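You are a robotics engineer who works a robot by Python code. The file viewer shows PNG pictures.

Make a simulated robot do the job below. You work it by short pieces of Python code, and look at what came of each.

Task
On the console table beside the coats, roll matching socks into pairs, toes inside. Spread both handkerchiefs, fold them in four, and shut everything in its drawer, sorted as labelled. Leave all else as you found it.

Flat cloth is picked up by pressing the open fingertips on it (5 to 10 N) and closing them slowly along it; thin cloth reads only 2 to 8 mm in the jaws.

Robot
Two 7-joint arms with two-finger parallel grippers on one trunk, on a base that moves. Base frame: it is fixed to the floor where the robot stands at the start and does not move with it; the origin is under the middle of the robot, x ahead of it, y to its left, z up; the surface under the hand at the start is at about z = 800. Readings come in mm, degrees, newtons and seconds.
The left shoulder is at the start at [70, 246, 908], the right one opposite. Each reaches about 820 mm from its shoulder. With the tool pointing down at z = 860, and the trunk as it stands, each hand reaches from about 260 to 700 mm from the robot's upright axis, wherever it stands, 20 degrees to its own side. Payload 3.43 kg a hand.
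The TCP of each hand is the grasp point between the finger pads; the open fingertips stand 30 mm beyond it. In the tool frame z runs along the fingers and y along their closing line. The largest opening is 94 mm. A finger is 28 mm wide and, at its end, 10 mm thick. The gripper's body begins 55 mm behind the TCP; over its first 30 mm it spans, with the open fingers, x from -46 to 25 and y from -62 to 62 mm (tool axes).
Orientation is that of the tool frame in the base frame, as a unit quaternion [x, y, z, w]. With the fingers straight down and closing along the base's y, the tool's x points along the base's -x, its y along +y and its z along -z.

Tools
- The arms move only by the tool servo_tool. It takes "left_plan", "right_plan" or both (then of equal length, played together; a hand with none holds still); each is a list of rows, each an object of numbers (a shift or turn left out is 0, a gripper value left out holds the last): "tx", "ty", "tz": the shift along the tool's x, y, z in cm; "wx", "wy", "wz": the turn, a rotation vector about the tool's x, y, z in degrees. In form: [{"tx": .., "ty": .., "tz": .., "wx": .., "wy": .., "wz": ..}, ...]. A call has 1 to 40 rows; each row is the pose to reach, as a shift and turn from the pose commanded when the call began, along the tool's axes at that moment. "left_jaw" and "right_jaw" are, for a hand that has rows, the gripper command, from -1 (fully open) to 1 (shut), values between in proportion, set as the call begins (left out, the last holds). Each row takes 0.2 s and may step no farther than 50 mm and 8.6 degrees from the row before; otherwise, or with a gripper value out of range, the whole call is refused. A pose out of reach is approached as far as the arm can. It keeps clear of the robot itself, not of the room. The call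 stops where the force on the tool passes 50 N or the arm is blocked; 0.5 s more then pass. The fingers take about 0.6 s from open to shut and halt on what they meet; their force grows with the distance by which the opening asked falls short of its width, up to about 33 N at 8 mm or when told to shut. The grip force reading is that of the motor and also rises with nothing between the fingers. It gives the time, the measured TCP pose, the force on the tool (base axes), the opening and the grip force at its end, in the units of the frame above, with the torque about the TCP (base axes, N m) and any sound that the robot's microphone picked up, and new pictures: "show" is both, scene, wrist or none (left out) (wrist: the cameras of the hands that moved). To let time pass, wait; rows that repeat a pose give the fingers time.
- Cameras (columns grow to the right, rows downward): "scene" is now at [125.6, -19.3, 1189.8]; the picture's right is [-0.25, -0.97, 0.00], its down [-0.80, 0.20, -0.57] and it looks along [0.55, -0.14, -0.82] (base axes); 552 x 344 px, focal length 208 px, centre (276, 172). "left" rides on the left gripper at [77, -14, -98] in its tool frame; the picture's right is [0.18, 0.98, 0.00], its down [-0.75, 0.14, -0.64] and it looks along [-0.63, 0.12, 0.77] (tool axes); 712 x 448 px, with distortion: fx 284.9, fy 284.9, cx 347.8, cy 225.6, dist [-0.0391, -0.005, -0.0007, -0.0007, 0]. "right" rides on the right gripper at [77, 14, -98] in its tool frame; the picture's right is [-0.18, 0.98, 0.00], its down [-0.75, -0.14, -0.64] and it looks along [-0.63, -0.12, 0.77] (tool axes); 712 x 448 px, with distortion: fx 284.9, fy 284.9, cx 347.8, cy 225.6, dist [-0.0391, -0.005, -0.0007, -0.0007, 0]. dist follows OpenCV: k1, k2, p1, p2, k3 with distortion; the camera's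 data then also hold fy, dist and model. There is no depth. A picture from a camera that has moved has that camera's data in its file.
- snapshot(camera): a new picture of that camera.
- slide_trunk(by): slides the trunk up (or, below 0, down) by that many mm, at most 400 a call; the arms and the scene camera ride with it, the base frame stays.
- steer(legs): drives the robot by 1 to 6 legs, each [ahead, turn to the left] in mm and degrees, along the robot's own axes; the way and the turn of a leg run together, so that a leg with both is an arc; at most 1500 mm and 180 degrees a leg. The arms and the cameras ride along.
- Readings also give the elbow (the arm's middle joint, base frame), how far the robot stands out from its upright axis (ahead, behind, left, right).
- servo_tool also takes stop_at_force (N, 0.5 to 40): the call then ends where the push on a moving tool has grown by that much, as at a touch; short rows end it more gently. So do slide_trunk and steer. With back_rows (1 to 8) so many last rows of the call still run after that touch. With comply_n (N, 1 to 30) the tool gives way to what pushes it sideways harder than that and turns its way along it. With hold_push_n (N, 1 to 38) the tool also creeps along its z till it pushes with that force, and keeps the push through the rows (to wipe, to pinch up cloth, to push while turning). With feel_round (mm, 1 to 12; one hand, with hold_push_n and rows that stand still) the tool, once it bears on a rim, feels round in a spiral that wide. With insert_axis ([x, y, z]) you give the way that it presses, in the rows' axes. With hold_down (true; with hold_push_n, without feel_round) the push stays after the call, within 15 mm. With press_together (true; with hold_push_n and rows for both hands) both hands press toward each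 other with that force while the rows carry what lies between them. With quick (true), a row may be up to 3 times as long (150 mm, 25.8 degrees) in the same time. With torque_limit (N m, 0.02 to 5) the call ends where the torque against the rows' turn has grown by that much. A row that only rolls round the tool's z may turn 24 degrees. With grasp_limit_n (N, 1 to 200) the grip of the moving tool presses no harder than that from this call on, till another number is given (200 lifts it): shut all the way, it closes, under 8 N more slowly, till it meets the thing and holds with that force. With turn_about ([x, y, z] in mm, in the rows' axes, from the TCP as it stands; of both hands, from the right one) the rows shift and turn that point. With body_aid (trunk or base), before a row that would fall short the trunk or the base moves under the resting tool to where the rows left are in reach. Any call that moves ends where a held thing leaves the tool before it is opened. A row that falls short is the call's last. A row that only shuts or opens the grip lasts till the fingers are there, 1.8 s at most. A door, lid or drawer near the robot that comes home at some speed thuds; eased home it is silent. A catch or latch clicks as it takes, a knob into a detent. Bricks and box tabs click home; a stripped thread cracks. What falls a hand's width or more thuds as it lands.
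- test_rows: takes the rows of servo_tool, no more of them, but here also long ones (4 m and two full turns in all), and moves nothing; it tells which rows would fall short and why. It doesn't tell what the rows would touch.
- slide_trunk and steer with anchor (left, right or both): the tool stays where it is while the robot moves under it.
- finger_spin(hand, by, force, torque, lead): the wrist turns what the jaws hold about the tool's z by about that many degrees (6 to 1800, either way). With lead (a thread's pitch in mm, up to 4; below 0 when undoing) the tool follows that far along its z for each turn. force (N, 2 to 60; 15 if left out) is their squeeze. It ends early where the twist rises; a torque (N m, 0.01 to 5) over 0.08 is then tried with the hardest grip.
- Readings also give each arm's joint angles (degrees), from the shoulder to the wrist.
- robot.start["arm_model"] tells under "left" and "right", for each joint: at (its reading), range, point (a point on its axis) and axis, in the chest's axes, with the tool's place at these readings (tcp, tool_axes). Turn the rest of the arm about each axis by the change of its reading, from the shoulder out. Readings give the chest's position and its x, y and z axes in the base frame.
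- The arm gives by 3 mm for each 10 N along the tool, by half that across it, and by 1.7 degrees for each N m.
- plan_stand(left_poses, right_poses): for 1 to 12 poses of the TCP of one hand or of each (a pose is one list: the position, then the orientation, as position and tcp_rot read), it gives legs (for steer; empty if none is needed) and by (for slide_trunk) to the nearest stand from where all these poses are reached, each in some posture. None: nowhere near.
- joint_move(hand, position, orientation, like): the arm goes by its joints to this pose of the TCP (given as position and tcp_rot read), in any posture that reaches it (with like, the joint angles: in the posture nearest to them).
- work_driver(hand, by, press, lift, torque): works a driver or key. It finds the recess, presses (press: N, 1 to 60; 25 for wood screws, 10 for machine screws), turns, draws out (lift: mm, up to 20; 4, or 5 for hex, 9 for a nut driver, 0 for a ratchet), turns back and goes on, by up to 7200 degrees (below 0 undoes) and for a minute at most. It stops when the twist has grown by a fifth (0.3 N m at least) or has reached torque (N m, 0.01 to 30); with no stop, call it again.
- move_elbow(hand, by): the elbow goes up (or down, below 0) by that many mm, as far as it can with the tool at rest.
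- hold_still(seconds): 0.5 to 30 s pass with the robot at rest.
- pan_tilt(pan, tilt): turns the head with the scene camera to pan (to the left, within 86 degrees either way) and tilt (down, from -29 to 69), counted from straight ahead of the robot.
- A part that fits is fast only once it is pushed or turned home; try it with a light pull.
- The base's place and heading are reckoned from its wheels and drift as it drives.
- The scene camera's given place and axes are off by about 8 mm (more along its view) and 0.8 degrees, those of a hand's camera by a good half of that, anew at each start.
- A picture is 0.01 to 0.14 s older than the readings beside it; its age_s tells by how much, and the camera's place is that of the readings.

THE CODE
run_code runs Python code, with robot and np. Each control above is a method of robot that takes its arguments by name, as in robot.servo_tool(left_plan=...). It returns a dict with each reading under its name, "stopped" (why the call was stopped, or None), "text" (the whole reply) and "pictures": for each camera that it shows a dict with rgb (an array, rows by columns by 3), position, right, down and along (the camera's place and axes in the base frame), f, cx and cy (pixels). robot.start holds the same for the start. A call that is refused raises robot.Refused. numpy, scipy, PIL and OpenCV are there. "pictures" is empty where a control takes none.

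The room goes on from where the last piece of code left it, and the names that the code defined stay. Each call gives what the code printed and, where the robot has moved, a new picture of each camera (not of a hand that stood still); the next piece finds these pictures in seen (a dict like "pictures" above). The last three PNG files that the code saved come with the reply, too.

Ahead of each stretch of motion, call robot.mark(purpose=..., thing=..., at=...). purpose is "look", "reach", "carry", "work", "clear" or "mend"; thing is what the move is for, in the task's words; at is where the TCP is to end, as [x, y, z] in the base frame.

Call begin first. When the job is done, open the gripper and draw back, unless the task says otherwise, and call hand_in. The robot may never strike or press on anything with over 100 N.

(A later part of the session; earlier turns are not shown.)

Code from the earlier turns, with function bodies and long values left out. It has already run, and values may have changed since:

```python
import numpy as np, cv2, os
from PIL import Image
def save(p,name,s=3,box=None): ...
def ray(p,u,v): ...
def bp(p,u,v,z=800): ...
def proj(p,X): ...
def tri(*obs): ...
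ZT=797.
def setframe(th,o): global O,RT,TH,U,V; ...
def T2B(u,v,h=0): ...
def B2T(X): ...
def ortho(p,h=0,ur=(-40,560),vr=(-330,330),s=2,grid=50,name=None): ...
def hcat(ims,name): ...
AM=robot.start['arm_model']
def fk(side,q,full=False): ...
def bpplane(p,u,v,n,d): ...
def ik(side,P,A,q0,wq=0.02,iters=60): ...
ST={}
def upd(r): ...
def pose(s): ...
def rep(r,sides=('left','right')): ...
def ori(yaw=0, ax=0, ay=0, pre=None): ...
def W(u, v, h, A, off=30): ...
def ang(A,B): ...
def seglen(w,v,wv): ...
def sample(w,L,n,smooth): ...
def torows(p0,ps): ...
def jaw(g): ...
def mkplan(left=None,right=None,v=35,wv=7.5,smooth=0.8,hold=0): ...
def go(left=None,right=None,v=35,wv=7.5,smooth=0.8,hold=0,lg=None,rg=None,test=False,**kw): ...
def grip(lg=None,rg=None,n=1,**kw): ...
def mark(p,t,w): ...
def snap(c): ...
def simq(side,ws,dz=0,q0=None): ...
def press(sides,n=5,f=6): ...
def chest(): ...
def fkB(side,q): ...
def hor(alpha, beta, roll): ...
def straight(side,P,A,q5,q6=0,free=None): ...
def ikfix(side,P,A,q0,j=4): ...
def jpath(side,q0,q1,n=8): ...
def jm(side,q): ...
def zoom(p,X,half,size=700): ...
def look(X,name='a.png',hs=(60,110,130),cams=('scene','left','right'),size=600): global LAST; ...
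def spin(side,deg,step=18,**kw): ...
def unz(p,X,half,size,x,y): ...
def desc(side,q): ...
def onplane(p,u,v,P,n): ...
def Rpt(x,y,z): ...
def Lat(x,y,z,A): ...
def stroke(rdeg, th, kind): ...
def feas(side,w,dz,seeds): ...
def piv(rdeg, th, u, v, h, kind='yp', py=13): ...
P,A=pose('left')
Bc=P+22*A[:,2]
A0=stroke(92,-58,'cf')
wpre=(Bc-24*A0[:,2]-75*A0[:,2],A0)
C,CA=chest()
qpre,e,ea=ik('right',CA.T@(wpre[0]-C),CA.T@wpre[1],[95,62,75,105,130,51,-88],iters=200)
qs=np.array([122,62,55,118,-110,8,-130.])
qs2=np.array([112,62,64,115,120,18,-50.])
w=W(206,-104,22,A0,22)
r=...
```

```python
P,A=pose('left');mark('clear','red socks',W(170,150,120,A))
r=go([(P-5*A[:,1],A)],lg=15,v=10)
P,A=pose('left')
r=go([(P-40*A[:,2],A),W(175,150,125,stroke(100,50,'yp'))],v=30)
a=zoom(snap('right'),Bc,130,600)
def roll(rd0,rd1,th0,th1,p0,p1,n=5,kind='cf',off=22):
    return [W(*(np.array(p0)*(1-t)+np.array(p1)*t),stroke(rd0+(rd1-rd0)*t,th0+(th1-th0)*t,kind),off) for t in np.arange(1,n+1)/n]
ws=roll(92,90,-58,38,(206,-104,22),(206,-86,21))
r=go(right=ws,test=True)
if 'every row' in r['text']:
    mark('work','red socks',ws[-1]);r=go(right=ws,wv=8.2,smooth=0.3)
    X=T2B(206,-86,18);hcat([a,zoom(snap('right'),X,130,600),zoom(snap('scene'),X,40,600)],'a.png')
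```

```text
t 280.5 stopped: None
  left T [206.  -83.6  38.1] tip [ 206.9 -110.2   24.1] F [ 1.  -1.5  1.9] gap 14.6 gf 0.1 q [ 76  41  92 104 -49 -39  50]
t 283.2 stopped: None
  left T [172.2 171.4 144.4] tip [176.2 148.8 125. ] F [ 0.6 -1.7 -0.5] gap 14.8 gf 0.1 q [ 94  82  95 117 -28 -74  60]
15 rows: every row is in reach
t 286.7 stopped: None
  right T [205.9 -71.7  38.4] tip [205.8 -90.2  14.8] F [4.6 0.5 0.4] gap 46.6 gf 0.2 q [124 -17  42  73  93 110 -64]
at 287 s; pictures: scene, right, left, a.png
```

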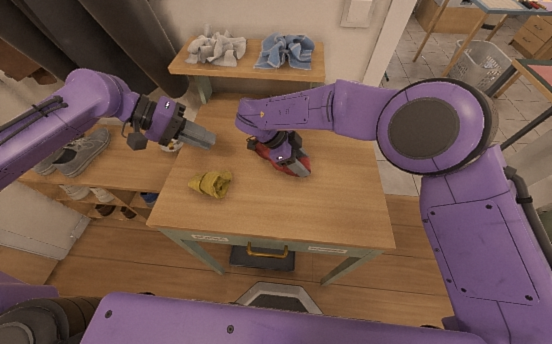

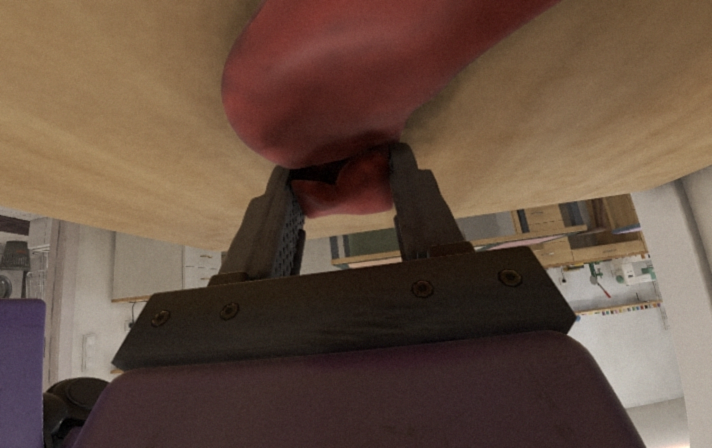

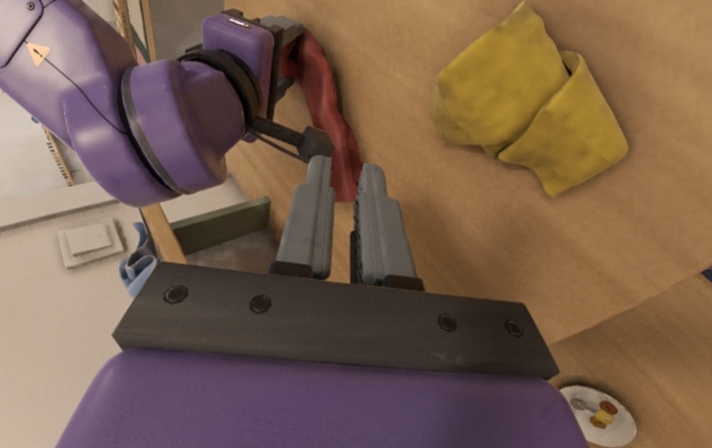

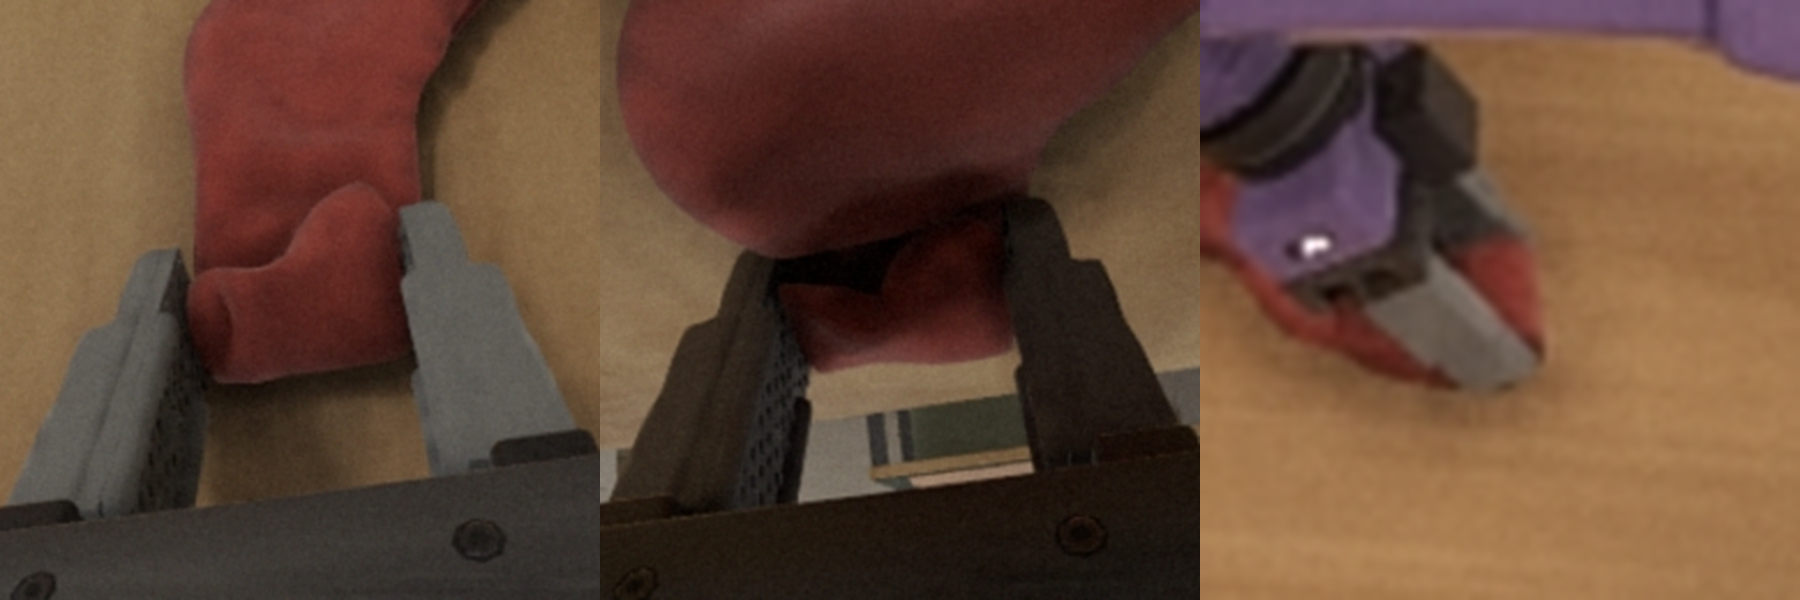

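```python
mark('work','red socks',W(206,-86,24,stroke(90,-58,'cf'),22))
r=grip(rg=72,n=1)
a=zoom(snap('right'),X,130,600)
ws=roll(90,90,38,-58,(206,-86,23),(206,-90,24))
r=go(right=ws,wv=8.2,smooth=0.3)
hcat([a,zoom(snap('right'),X,130,600),zoom(snap('scene'),X,40,600)],'a.png');zoom(snap('left'),X,70,700).save('b.png')
```

```text
t 287.2 stopped: None
  right T [205.9 -71.4  38.1] tip [205.9 -89.9  14.5] F [ 3.9  0.5 -1.4] gap 71.6 gf 0.1 q [124 -17  42  73  93 110 -64]
t 291.2 stopped: None
  right T [ 206.  -109.9   35.3] tip [206.1 -84.4  19.4] F [-1.9 -0.2 -0.4] gap 71.6 gf 0.1 q [ 89  54  79 106 127  47 -80]
at 291 s; pictures: scene, right, a.png, b.png
```

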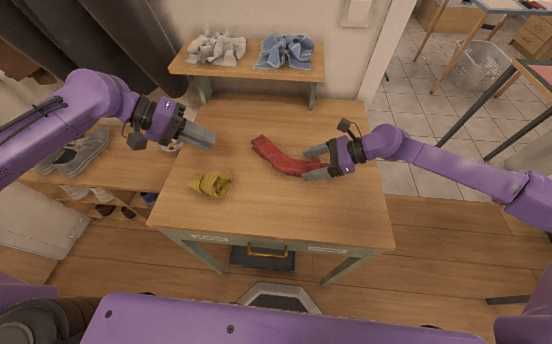

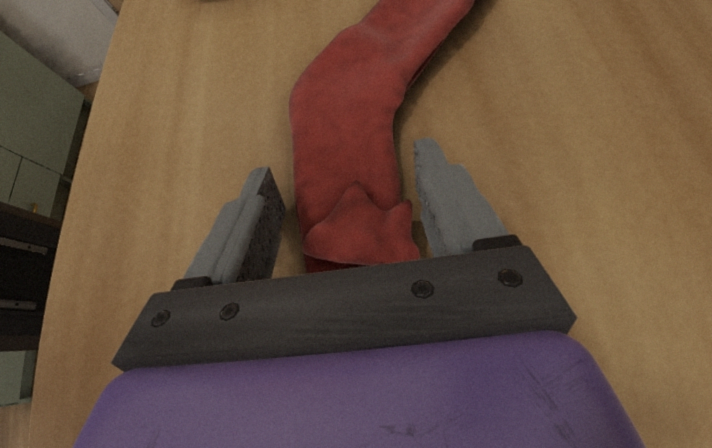

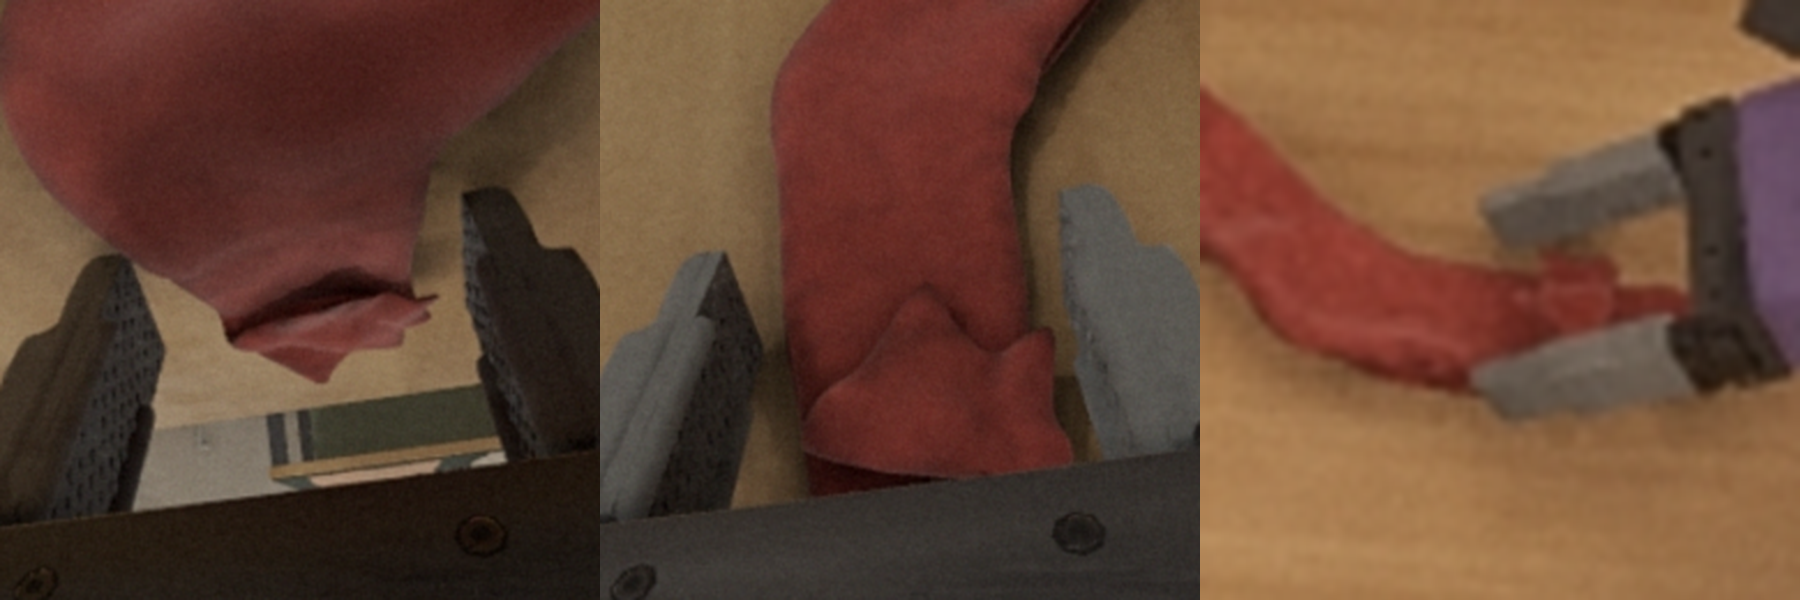

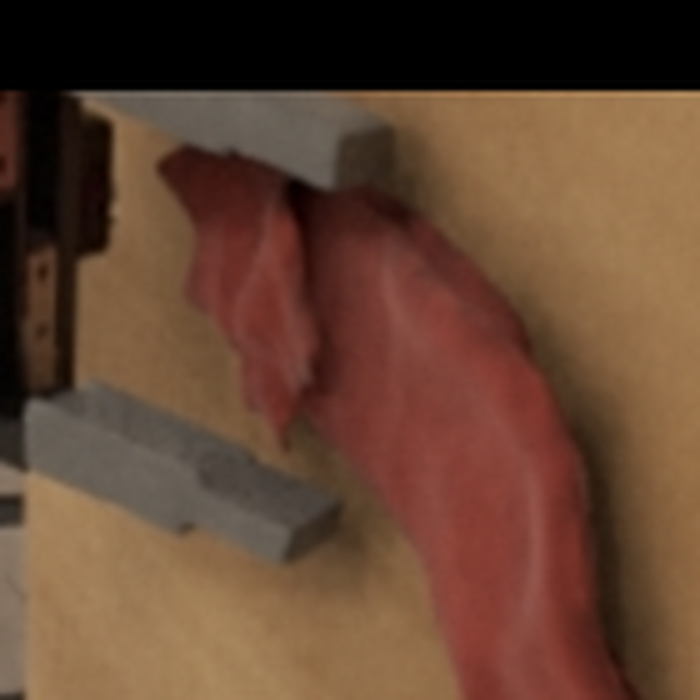

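```python
LAST={c:snap(c) for c in ('scene','left','right')}
Image.fromarray(LAST['scene']['rgb']).resize((1104,688),Image.LANCZOS).save('a.png')
Image.fromarray(LAST['left']['rgb']).save('b.png')
Image.fromarray(LAST['right']['rgb']).save('c.png')
```

```text
at 291 s; pictures: a.png, b.png, c.png
```

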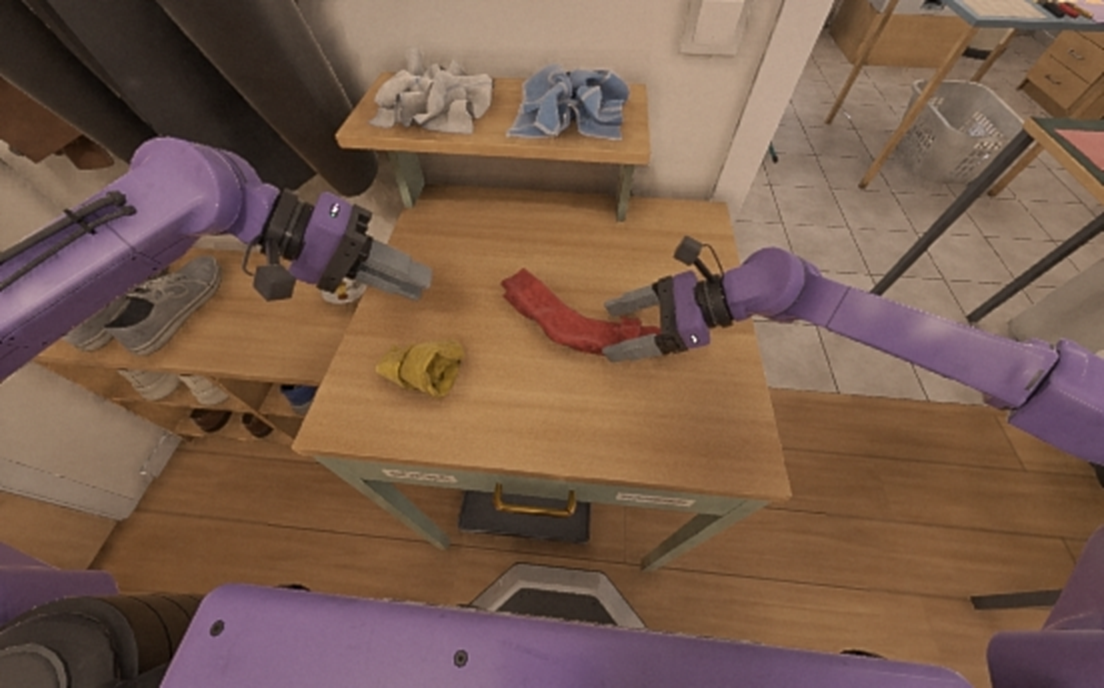

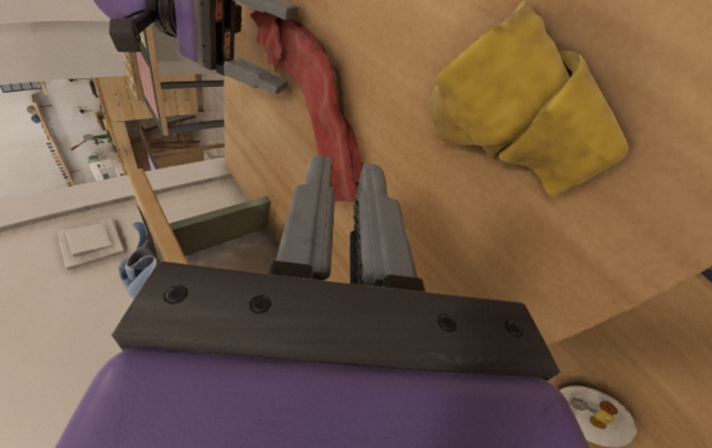

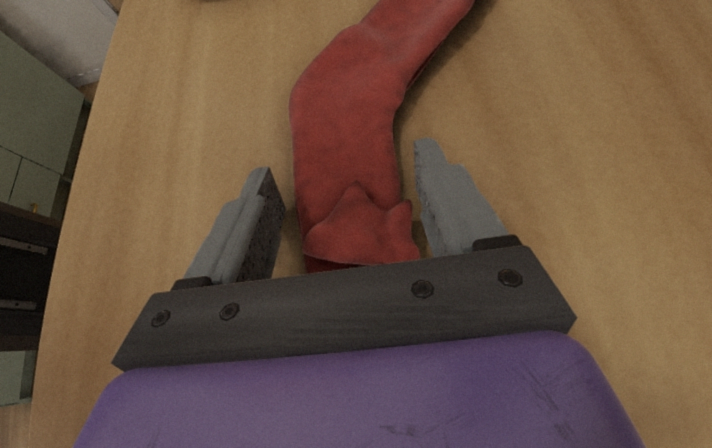

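```python
X=T2B(206,-105,12)
hcat([zoom(LAST['scene'],X,35,600),zoom(LAST['left'],X,60,600),zoom(LAST['right'],X,90,600)],'a.png')
i1,_=ortho(LAST['right'],h=9,ur=(130,360),vr=(-170,130),s=2.6,grid=20)
i2,_=ortho(LAST['scene'],h=9,ur=(130,360),vr=(-170,130),s=2.6,grid=20)
hcat([i1,i2],'b.png')
print(AM['left']['range'],AM['right']['range'])
```

```text
[[-66.0, 170.0], [-23.0, 147.0], [-147.0, 147.0], [2.0, 144.0], [-164.0, 164.0], [-164.0, 164.0], [-172.0, 172.0]] [[-66.0, 170.0], [-23.0, 147.0], [-147.0, 147.0], [2.0, 144.0], [-164.0, 164.0], [-164.0, 164.0], [-172.0, 172.0]]
at 291 s; pictures: a.png, b.png
```

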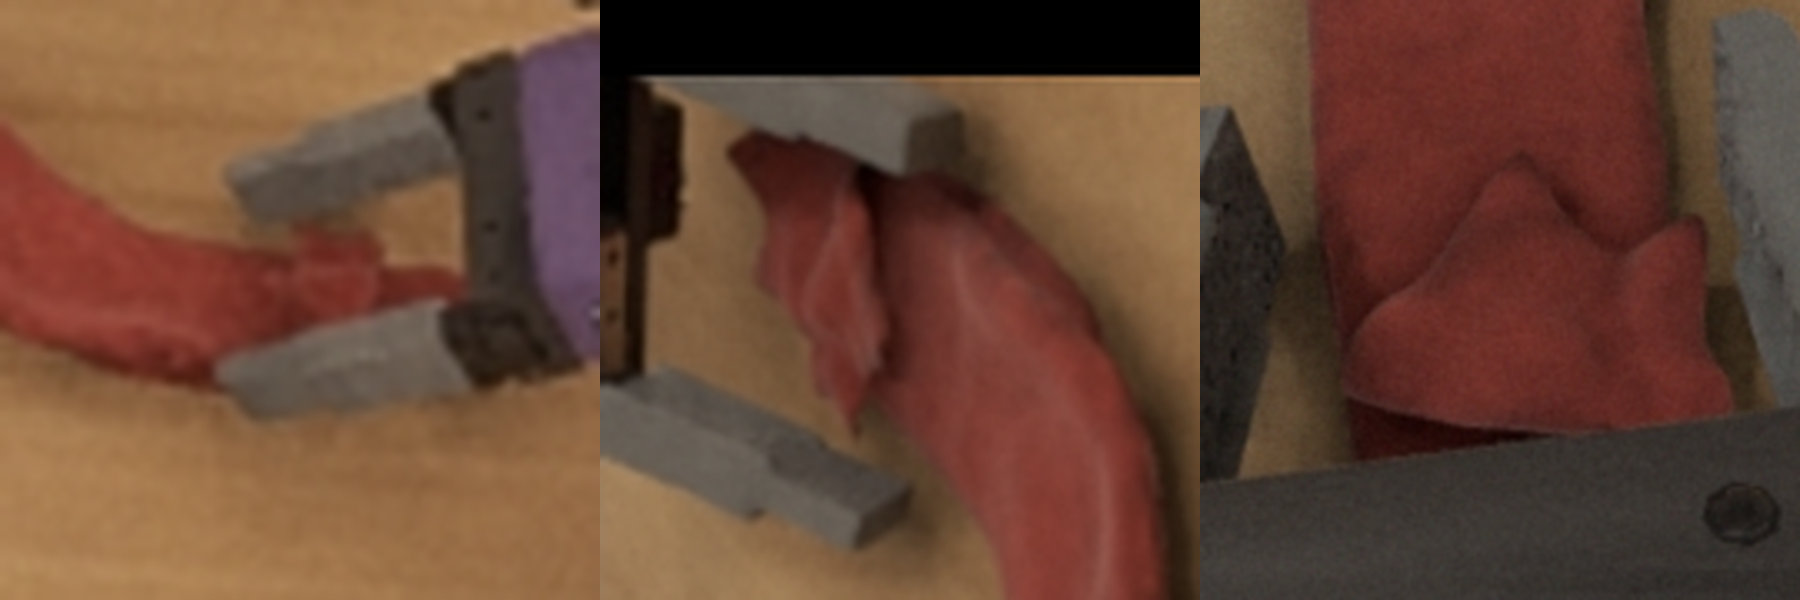

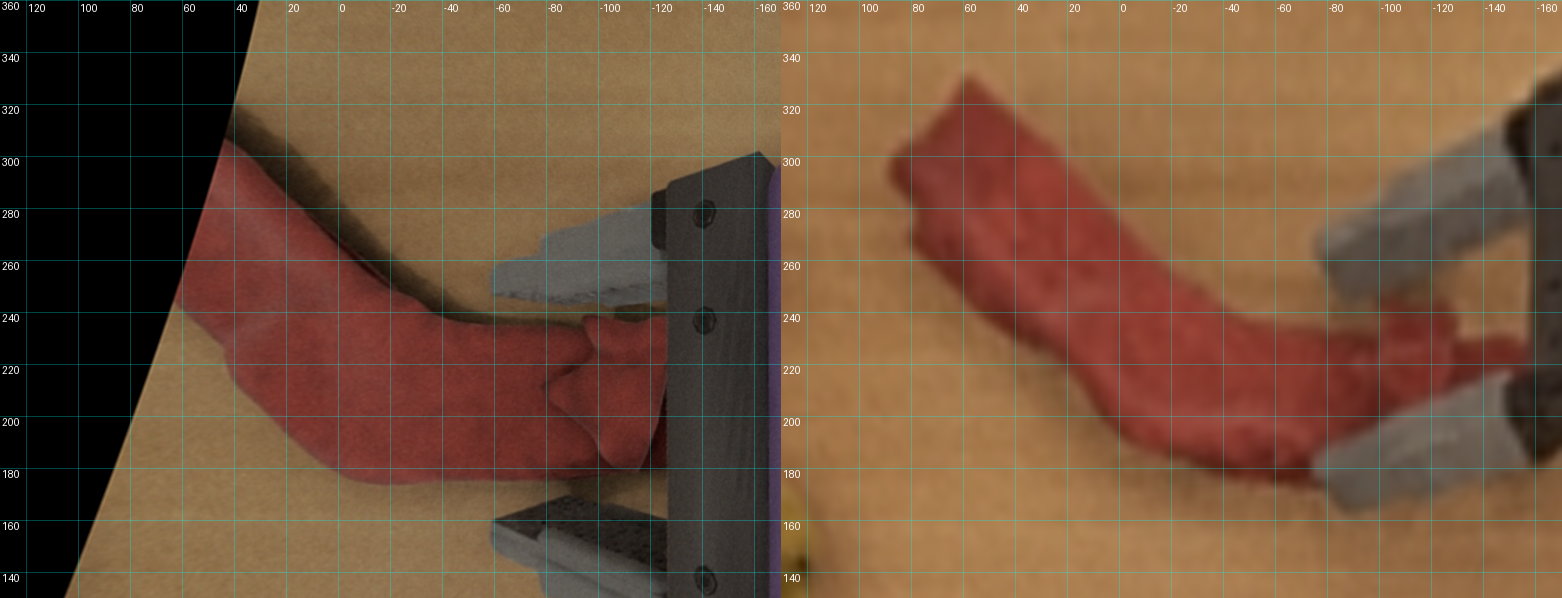

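```python
Lw=[W(195,10,110,stroke(95,28,'yp')),W(207,-134,55,stroke(90,3,'yp'))]
simq('left',Lw+[W(207,-136,8,stroke(90,0,'yp')),W(207,-80,55,stroke(90,35,'yp')),W(207,-35,25,stroke(90,52,'yp'))])
for kind in ('yp','yn'):
    print(kind)
    Rw=[W(206,-170,70,stroke(90,-48,'cf')),W(207,-265,85,stroke(90,-28,kind))]
    simq('right',Rw+[W(207,-85,8,stroke(90,-15,kind)),W(170,-110,80,stroke(85,5,kind)),W(160,-60,30,stroke(85,40,kind))])
```

```text
left [104  47  89 108 -43 -83  90] err 0 0 elbow [  4.5 392.5 263.4] wrist [185.8 112.9 304.2]
left [107   3  79  75 -39 -99 101] err 0 0 elbow [ 70.  183.8 293. ] wrist [ 206.6 -122.4  274.7]
left [104   0  76  74 -43 -97 101] err 0 0 elbow [ 73.8 168.9 272.8] wrist [ 207. -136.  228.]
left [ 93  35  90 101 -52 -70  82] err 0 0 elbow [ 46.3 340.9 225.2] wrist [206.9  46.2 235.3]
left [ 77  49  98 106 -49 -57  58] err 0 0 elbow [ -2.  401.2 166.3] wrist [207.  138.4 160.5]
yp
right [103  63  76 107 118  66 -80] err 0 0 elbow [ -59.7 -537.9  238.8] wrist [ 206.  -333.5  217.2]
right [ 103   67   86  106   90   93 -169] err 3 2 elbow [ -77.  -547.6  240.2] wrist [ 201.7 -364.3  279.5]
right [  99   35   81  101   78   85 -141] err 0 0 elbow [  40.4 -432.5  246.1] wrist [ 206.8 -142.   220.4]
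right [ 116   27   76  102   77  108 -139] err 0 0 elbow [  35.3 -396.9  323.2] wrist [171.7 -91.  299.1]
right [ 117  -13   57   74   73  130 -152] err 0 0 elbow [  41.4 -201.8  323.9] wrist [172.4  80.9 198.5]
yn
right [103  63  76 107 118  66 -80] err 0 0 elbow [ -59.7 -537.9  238.8] wrist [ 206.  -333.5  217.2]
right [121  65  64 104 101  87   7] err 0 0 elbow [ -80.2 -542.6  276.2] wrist [ 206.9 -368.3  279.4]
right [113  31  65 101  95  72  40] err 0 0 elbow [  34.3 -418.7  300.6] wrist [ 206.8 -141.9  220.4]
right [129  22  62 102  94  95  42] err 0 0 elbow [  13.7 -377.7  373.9] wrist [171.7 -90.9 299.1]
right [125 -19  49  74  90 120  30] err 0 0 elbow [  20.5 -179.5  346.7] wrist [172.4  80.9 198.5]
at 291 s; pictures: none, as the robot has not moved
```

```python
Lw=[W(188,40,120,stroke(97,34,'yp')),W(207,-132,50,stroke(90,3,'yp'))]
Rw=[W(206,-165,70,stroke(90,-48,'cf')),W(207,-275,85,stroke(90,-30,'yn'))]
mark('reach','red socks (toes)',Lw[-1])
go(left=Lw,right=Rw,v=38,wv=8,lg=58,rg=50)
X=T2B(206,-125,12)
look(X,hs=(35,90,90))
i1,_=ortho(LAST['left'],h=8,ur=(130,300),vr=(-220,30),s=3,grid=20)
i2,_=ortho(LAST['right'],h=8,ur=(130,300),vr=(-220,30),s=3,grid=20)
hcat([i1,i2],'b.png')
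```

```text
t 294.8 stopped: None
  left T [ 207.2 -129.8   79.7] tip [ 207.2 -131.3   49.7] F [ 0.4 -0.   0. ] gap 58.5 gf 0.1 q [ 105    3   81   76  -42 -101  102]
  right T [ 207.1 -289.8  111.5] tip [ 207.1 -274.8   85.5] F [-1.2 -0.7  0.1] gap 49.1 gf 0.1 q [121  67  64 104 102  87   4]
at 295 s; pictures: scene, right, left, a.png, b.png
```

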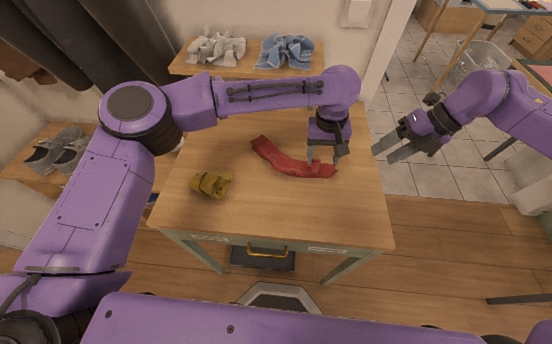

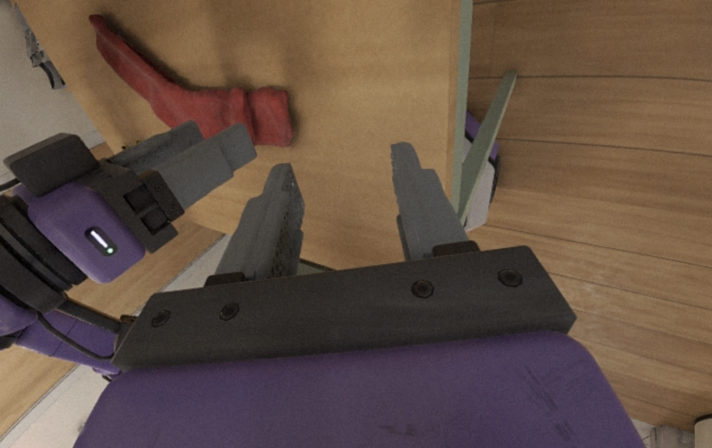

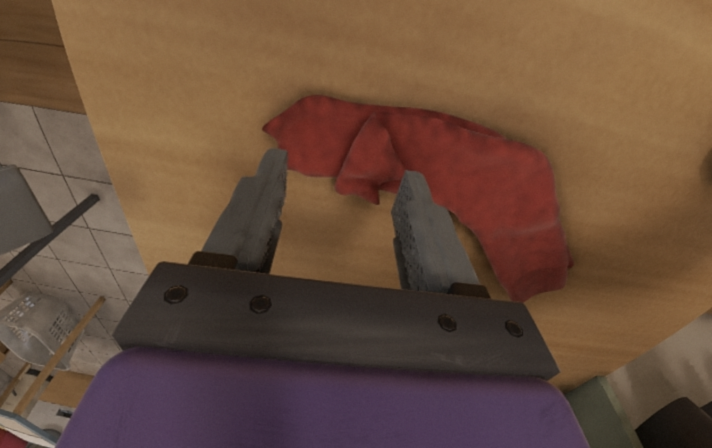

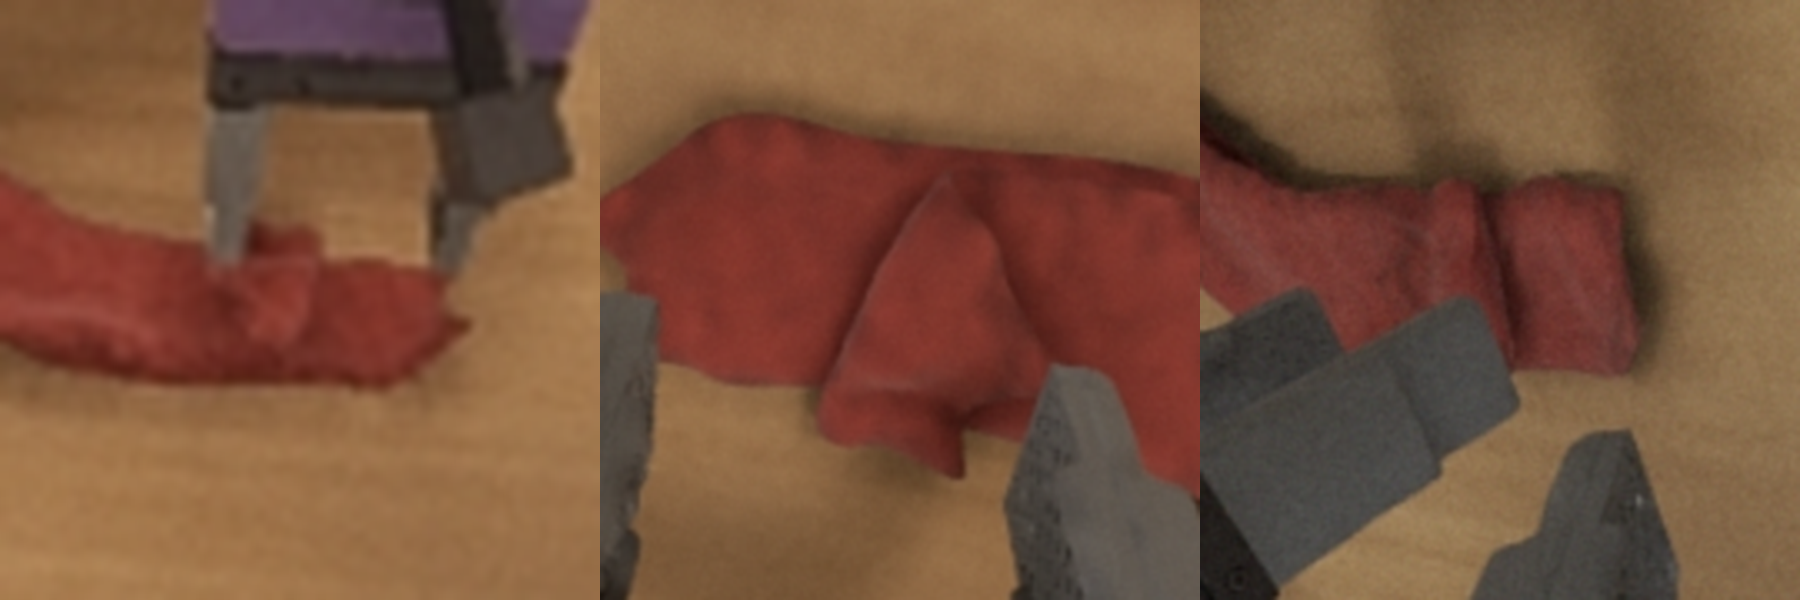

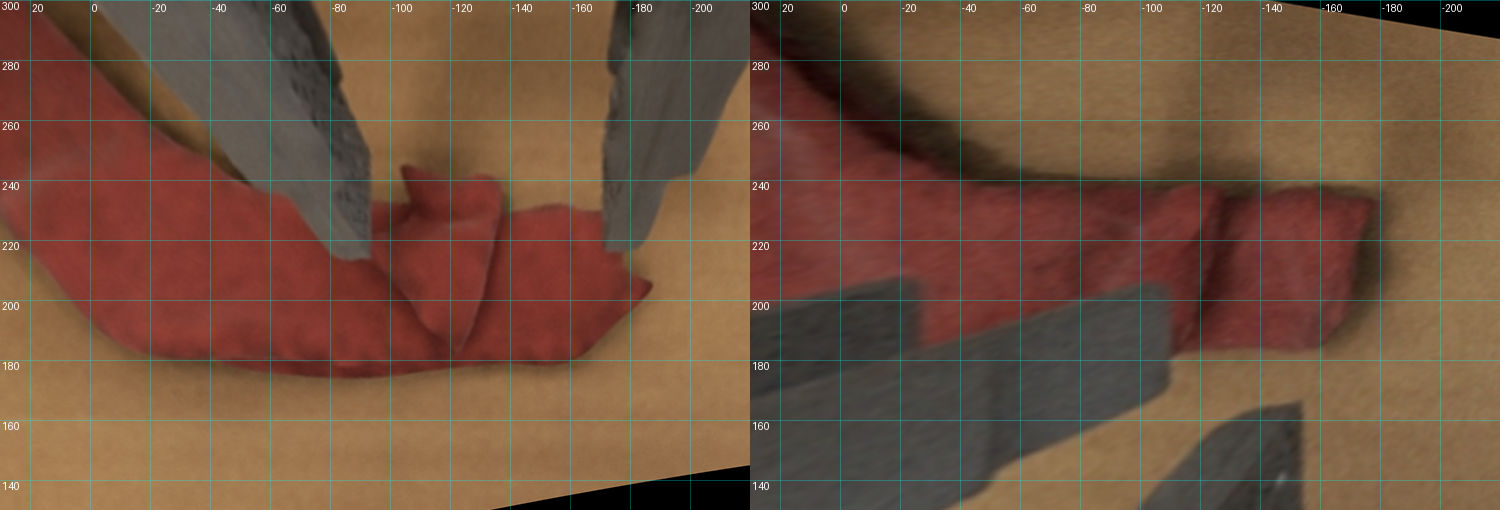

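```python
ps,pl,pr=LAST['scene'],LAST['left'],LAST['right']
sp_l=unz(pl,X,90,600,-4,218); sp_l=(263.5,128.5)
sp_s=unz(ps,X,35,600,470,322)
P,e=tri((pl,*sp_l),(ps,*sp_s));print('spike',B2T(P),e)
# upper flap: near corner of crease, far spike
a_l=unz(pl,X,90,600,345,178);a_r=unz(pr,X,90,600,255,182)
for h in (5,10,15,20,25):
    Q=bp(pl,*sp_l,ZT+h);print(h,B2T(Q),proj(pr,Q),proj(ps,Q))
print(sp_s)
X2=T2B(206,-165,12)
hcat([zoom(ps,X2,18,600),zoom(pl,X2,50,600),zoom(pr,X2,45,600)],'a.png')
print(proj(pr,X2))
```

```text
spike [ 201.  -180.5   16.4] [3.2971615031264965, 3.2971615031263877]
5 [ 206.2 -187.1    5. ] [[306.9 122.4]] [[340.3 171.6]]
10 [ 204.  -185.7   10. ] [[302.9 127.2]] [[340.3 171.1]]
15 [ 201.8 -184.3   15. ] [[298.9 132.1]] [[340.3 170.7]]
20 [ 199.6 -183.    20. ] [[294.8 137.1]] [[340.3 170.3]]
25 [ 197.4 -181.6   25. ] [[290.7 142.1]] [[340.3 169.8]]
(337.8333333333333, 170.56666666666666)
[[282.6 125.3]]
at 295 s; pictures: a.png
```

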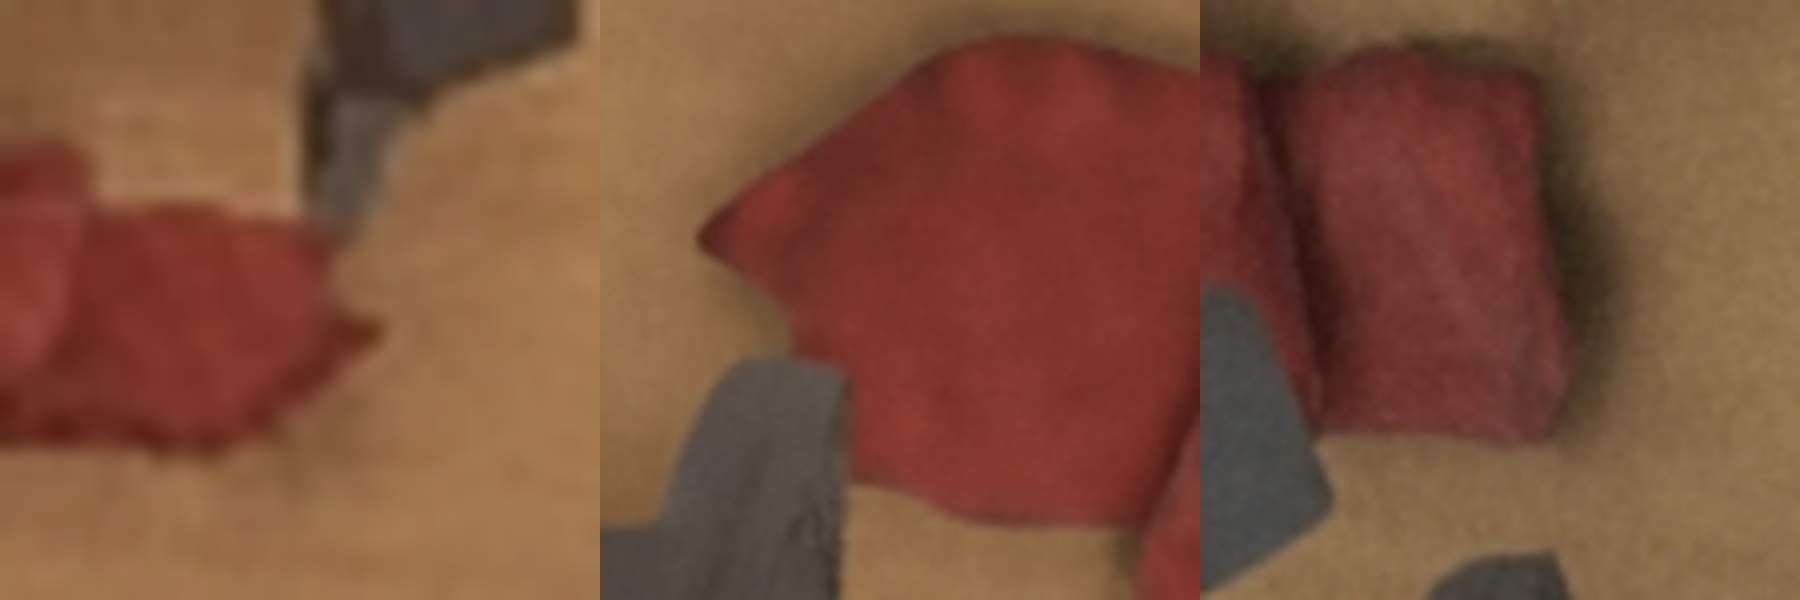

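```python
A0=stroke(90,-4,'yp')
w1=[W(208,-172,40,stroke(90,-2,'yp')),W(208,-180,14,A0),W(208,-180,7.5,A0)]
go(left=w1,test=True)
mark('reach','red socks (lower toe)',w1[-1])
go(left=w1,v=22,lg=40)
go(left=[W(208,-171,8,stroke(90,2,'yp'))],v=20,lg=20)
go(left=[W(208,-165,9,stroke(90,8,'yp'))],v=20,lg=0,hold=1,grasp_limit_n=15)
X=T2B(206,-160,15)
look(X,hs=(30,80,60))
```

```text
4 rows: every row is in reach
t 296.6 stopped: None
  left T [ 208.2 -182.5   37.3] tip [ 208.2 -180.5    7.4] F [0.2 0.3 0.3] gap 39.4 gf 0.0 q [ 101  -13   77   58  -41 -105  102]
t 297.9 stopped: None
  left T [ 208.  -169.8   38.1] tip [ 208.1 -170.9    8.1] F [ 0.1 -0.1 -0.4] gap 19.4 gf 0.1 q [101  -6  79  67 -45 -98 101]
t 299.1 stopped: None
  left T [ 208.  -161.5   38.5] tip [ 208.  -165.7    8.8] F [ 0.8 -0.5 -0.4] gap 2.2 gf 14.4 q [100   0  80  74 -48 -91  99]
at 299 s; pictures: scene, left, a.png
```

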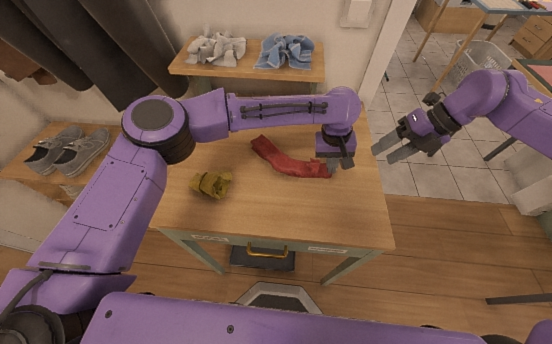

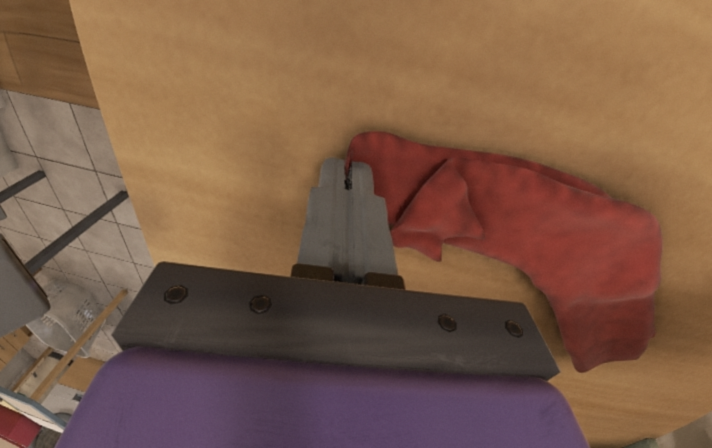

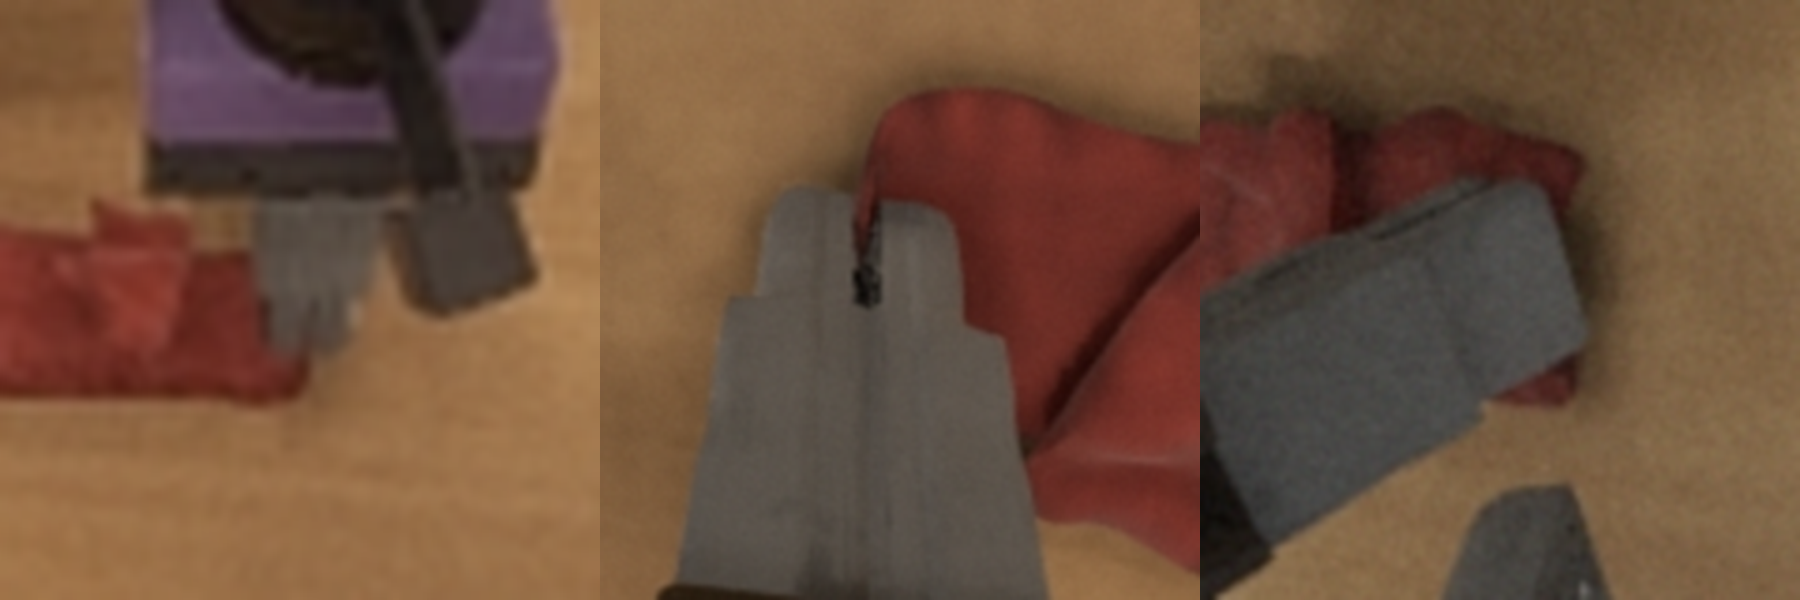

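```python
Lw=[W(208,-152,32,stroke(90,20,'yp')),W(208,-128,42,stroke(90,33,'yp')),W(208,-106,37,stroke(90,45,'yp')),W(208,-95,27,stroke(90,52,'yp'))]
Rw=[W(207,-262,78,stroke(90,-30,'yn')),W(207,-236,66,stroke(90,-29,'yn')),W(207,-206,52,stroke(90,-27,'yn')),W(207,-180,42,stroke(90,-25,'yn'))]
mark('work','red socks (first turn of the toes)',Lw[-1])
go(left=Lw,right=Rw,v=22,wv=6,rg=36)
X=T2B(206,-115,15)
look(X,hs=(30,90,70))
```

```text
t 301.5 stopped: None
  left T [207.8 -71.1  45.9] tip [207.8 -94.6  27.3] F [ 0.9 -2.  -0.4] gap 2.0 gf 13.4 q [ 76  40  99 103 -57 -56  66]
  right T [ 206.8 -192.6   69.3] tip [ 206.8 -179.9   42.1] F [-0.3 -0.6 -0.1] gap 36.0 gf 0.1 q [116  53  64 107 100  74  23]
at 301 s; pictures: scene, right, left, a.png
```

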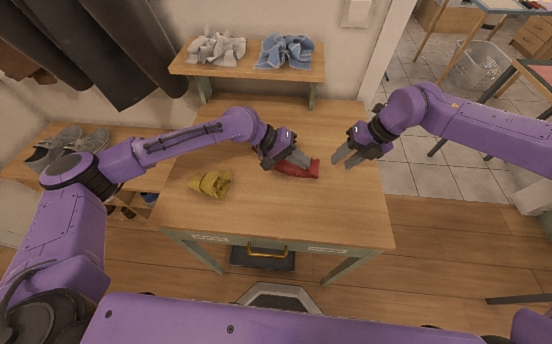

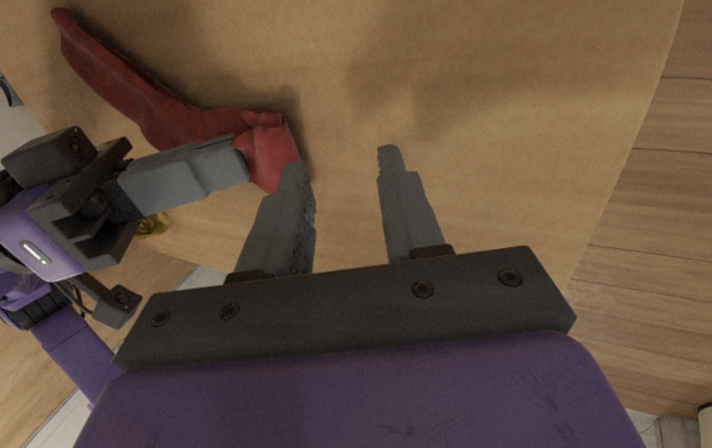

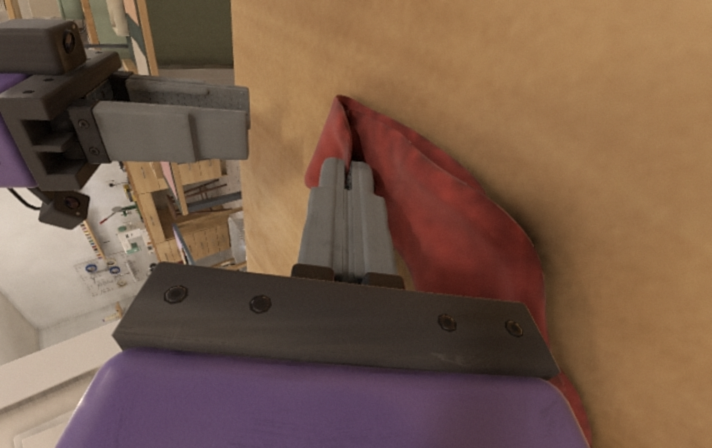

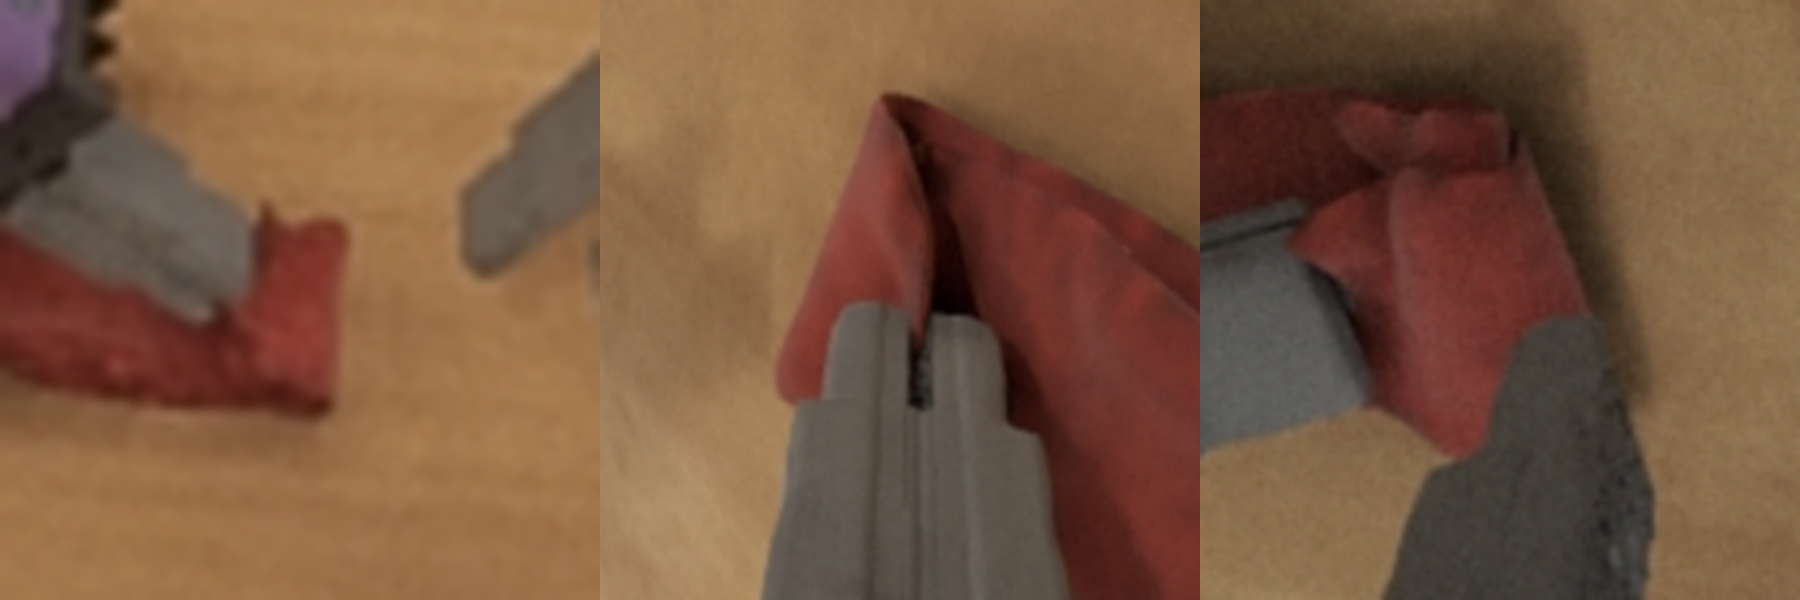

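```python
ps,pl,pr=LAST['scene'],LAST['left'],LAST['right']
def Z(c,x,y,hs=(30,90,70),size=600):
    i=('scene','left','right').index(c);return (LAST[c],*unz(LAST[c],X,hs[i],size,x-i*size,y))
for nm,obs in (('near',[Z('scene',330,408),Z('left',885,95)]),('far',[Z('scene',346,228),Z('right',1522,142)]),('far2',[Z('left',780,385),Z('right',1522,142)]),('flapcorner',[Z('left',930,235),Z('right',1460,455)])):
    P,e=tri(*obs);print(nm,B2T(P),np.round(e,1))
for h in (5,10,15,20,25): print(h,B2T(bp(*Z('left',885,95),ZT+h)),B2T(bp(*Z('right',1522,142),ZT+h)),B2T(bp(*Z('right',1588,312),ZT+h)))
```

```text
near [ 171.7 -121.5   18.8] [2.2 2.2]
far [ 233.1 -128.2   15.8] [1.7 1.7]
far2 [ 234.8 -136.7   23.2] [0.6 0.6]
flapcorner [ 184.1 -101.9   25.2] [2.3 2.3]
5 [ 180.  -140.3    5. ] [ 228.1 -120.7    5. ] [ 199.2 -122.9    5. ]
10 [ 177.8 -134.1   10. ] [ 230.1 -124.9   10. ] [ 202.2 -127.1   10. ]
15 [ 175.6 -128.    15. ] [ 232.  -129.2   15. ] [ 205.1 -131.4   15. ]
20 [ 173.4 -121.9   20. ] [ 234.  -133.5   20. ] [ 208.  -135.6   20. ]
25 [ 171.2 -115.8   25. ] [ 235.9 -137.8   25. ] [ 211.  -139.8   25. ]
at 301 s; pictures: none, as the robot has not moved
```

```python
Ar=stroke(85,-45,'yn')
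w=[W(203,-150,36,stroke(86,-40,'yn')),W(203.5,-133,26,Ar),W(204,-123,23,Ar)]
mark('reach','red socks (first fold)',w[-1])
go(right=w,v=20,wv=7,rg=26)
go(right=[W(204.5,-116,17,Ar)],v=12,rg=0,hold=1,grasp_limit_n=15)
look(X,hs=(30,90,70))
```

```text
t 303.1 stopped: None
  right T [ 202.5 -143.6   44.5] tip [ 204.3 -122.5   23.3] F [-1.6 -0.7 -1. ] gap 24.8 gf 0.0 q [102  57  70 111 113  51  27]
t 304.4 stopped: None
  right T [ 202.4 -137.5   38.3] tip [ 204.3 -116.3   17.1] F [-2.   0.3  0.9] gap 4.3 gf 30.4 q [102  56  70 111 113  50  28]
at 305 s; pictures: scene, right, a.png
```

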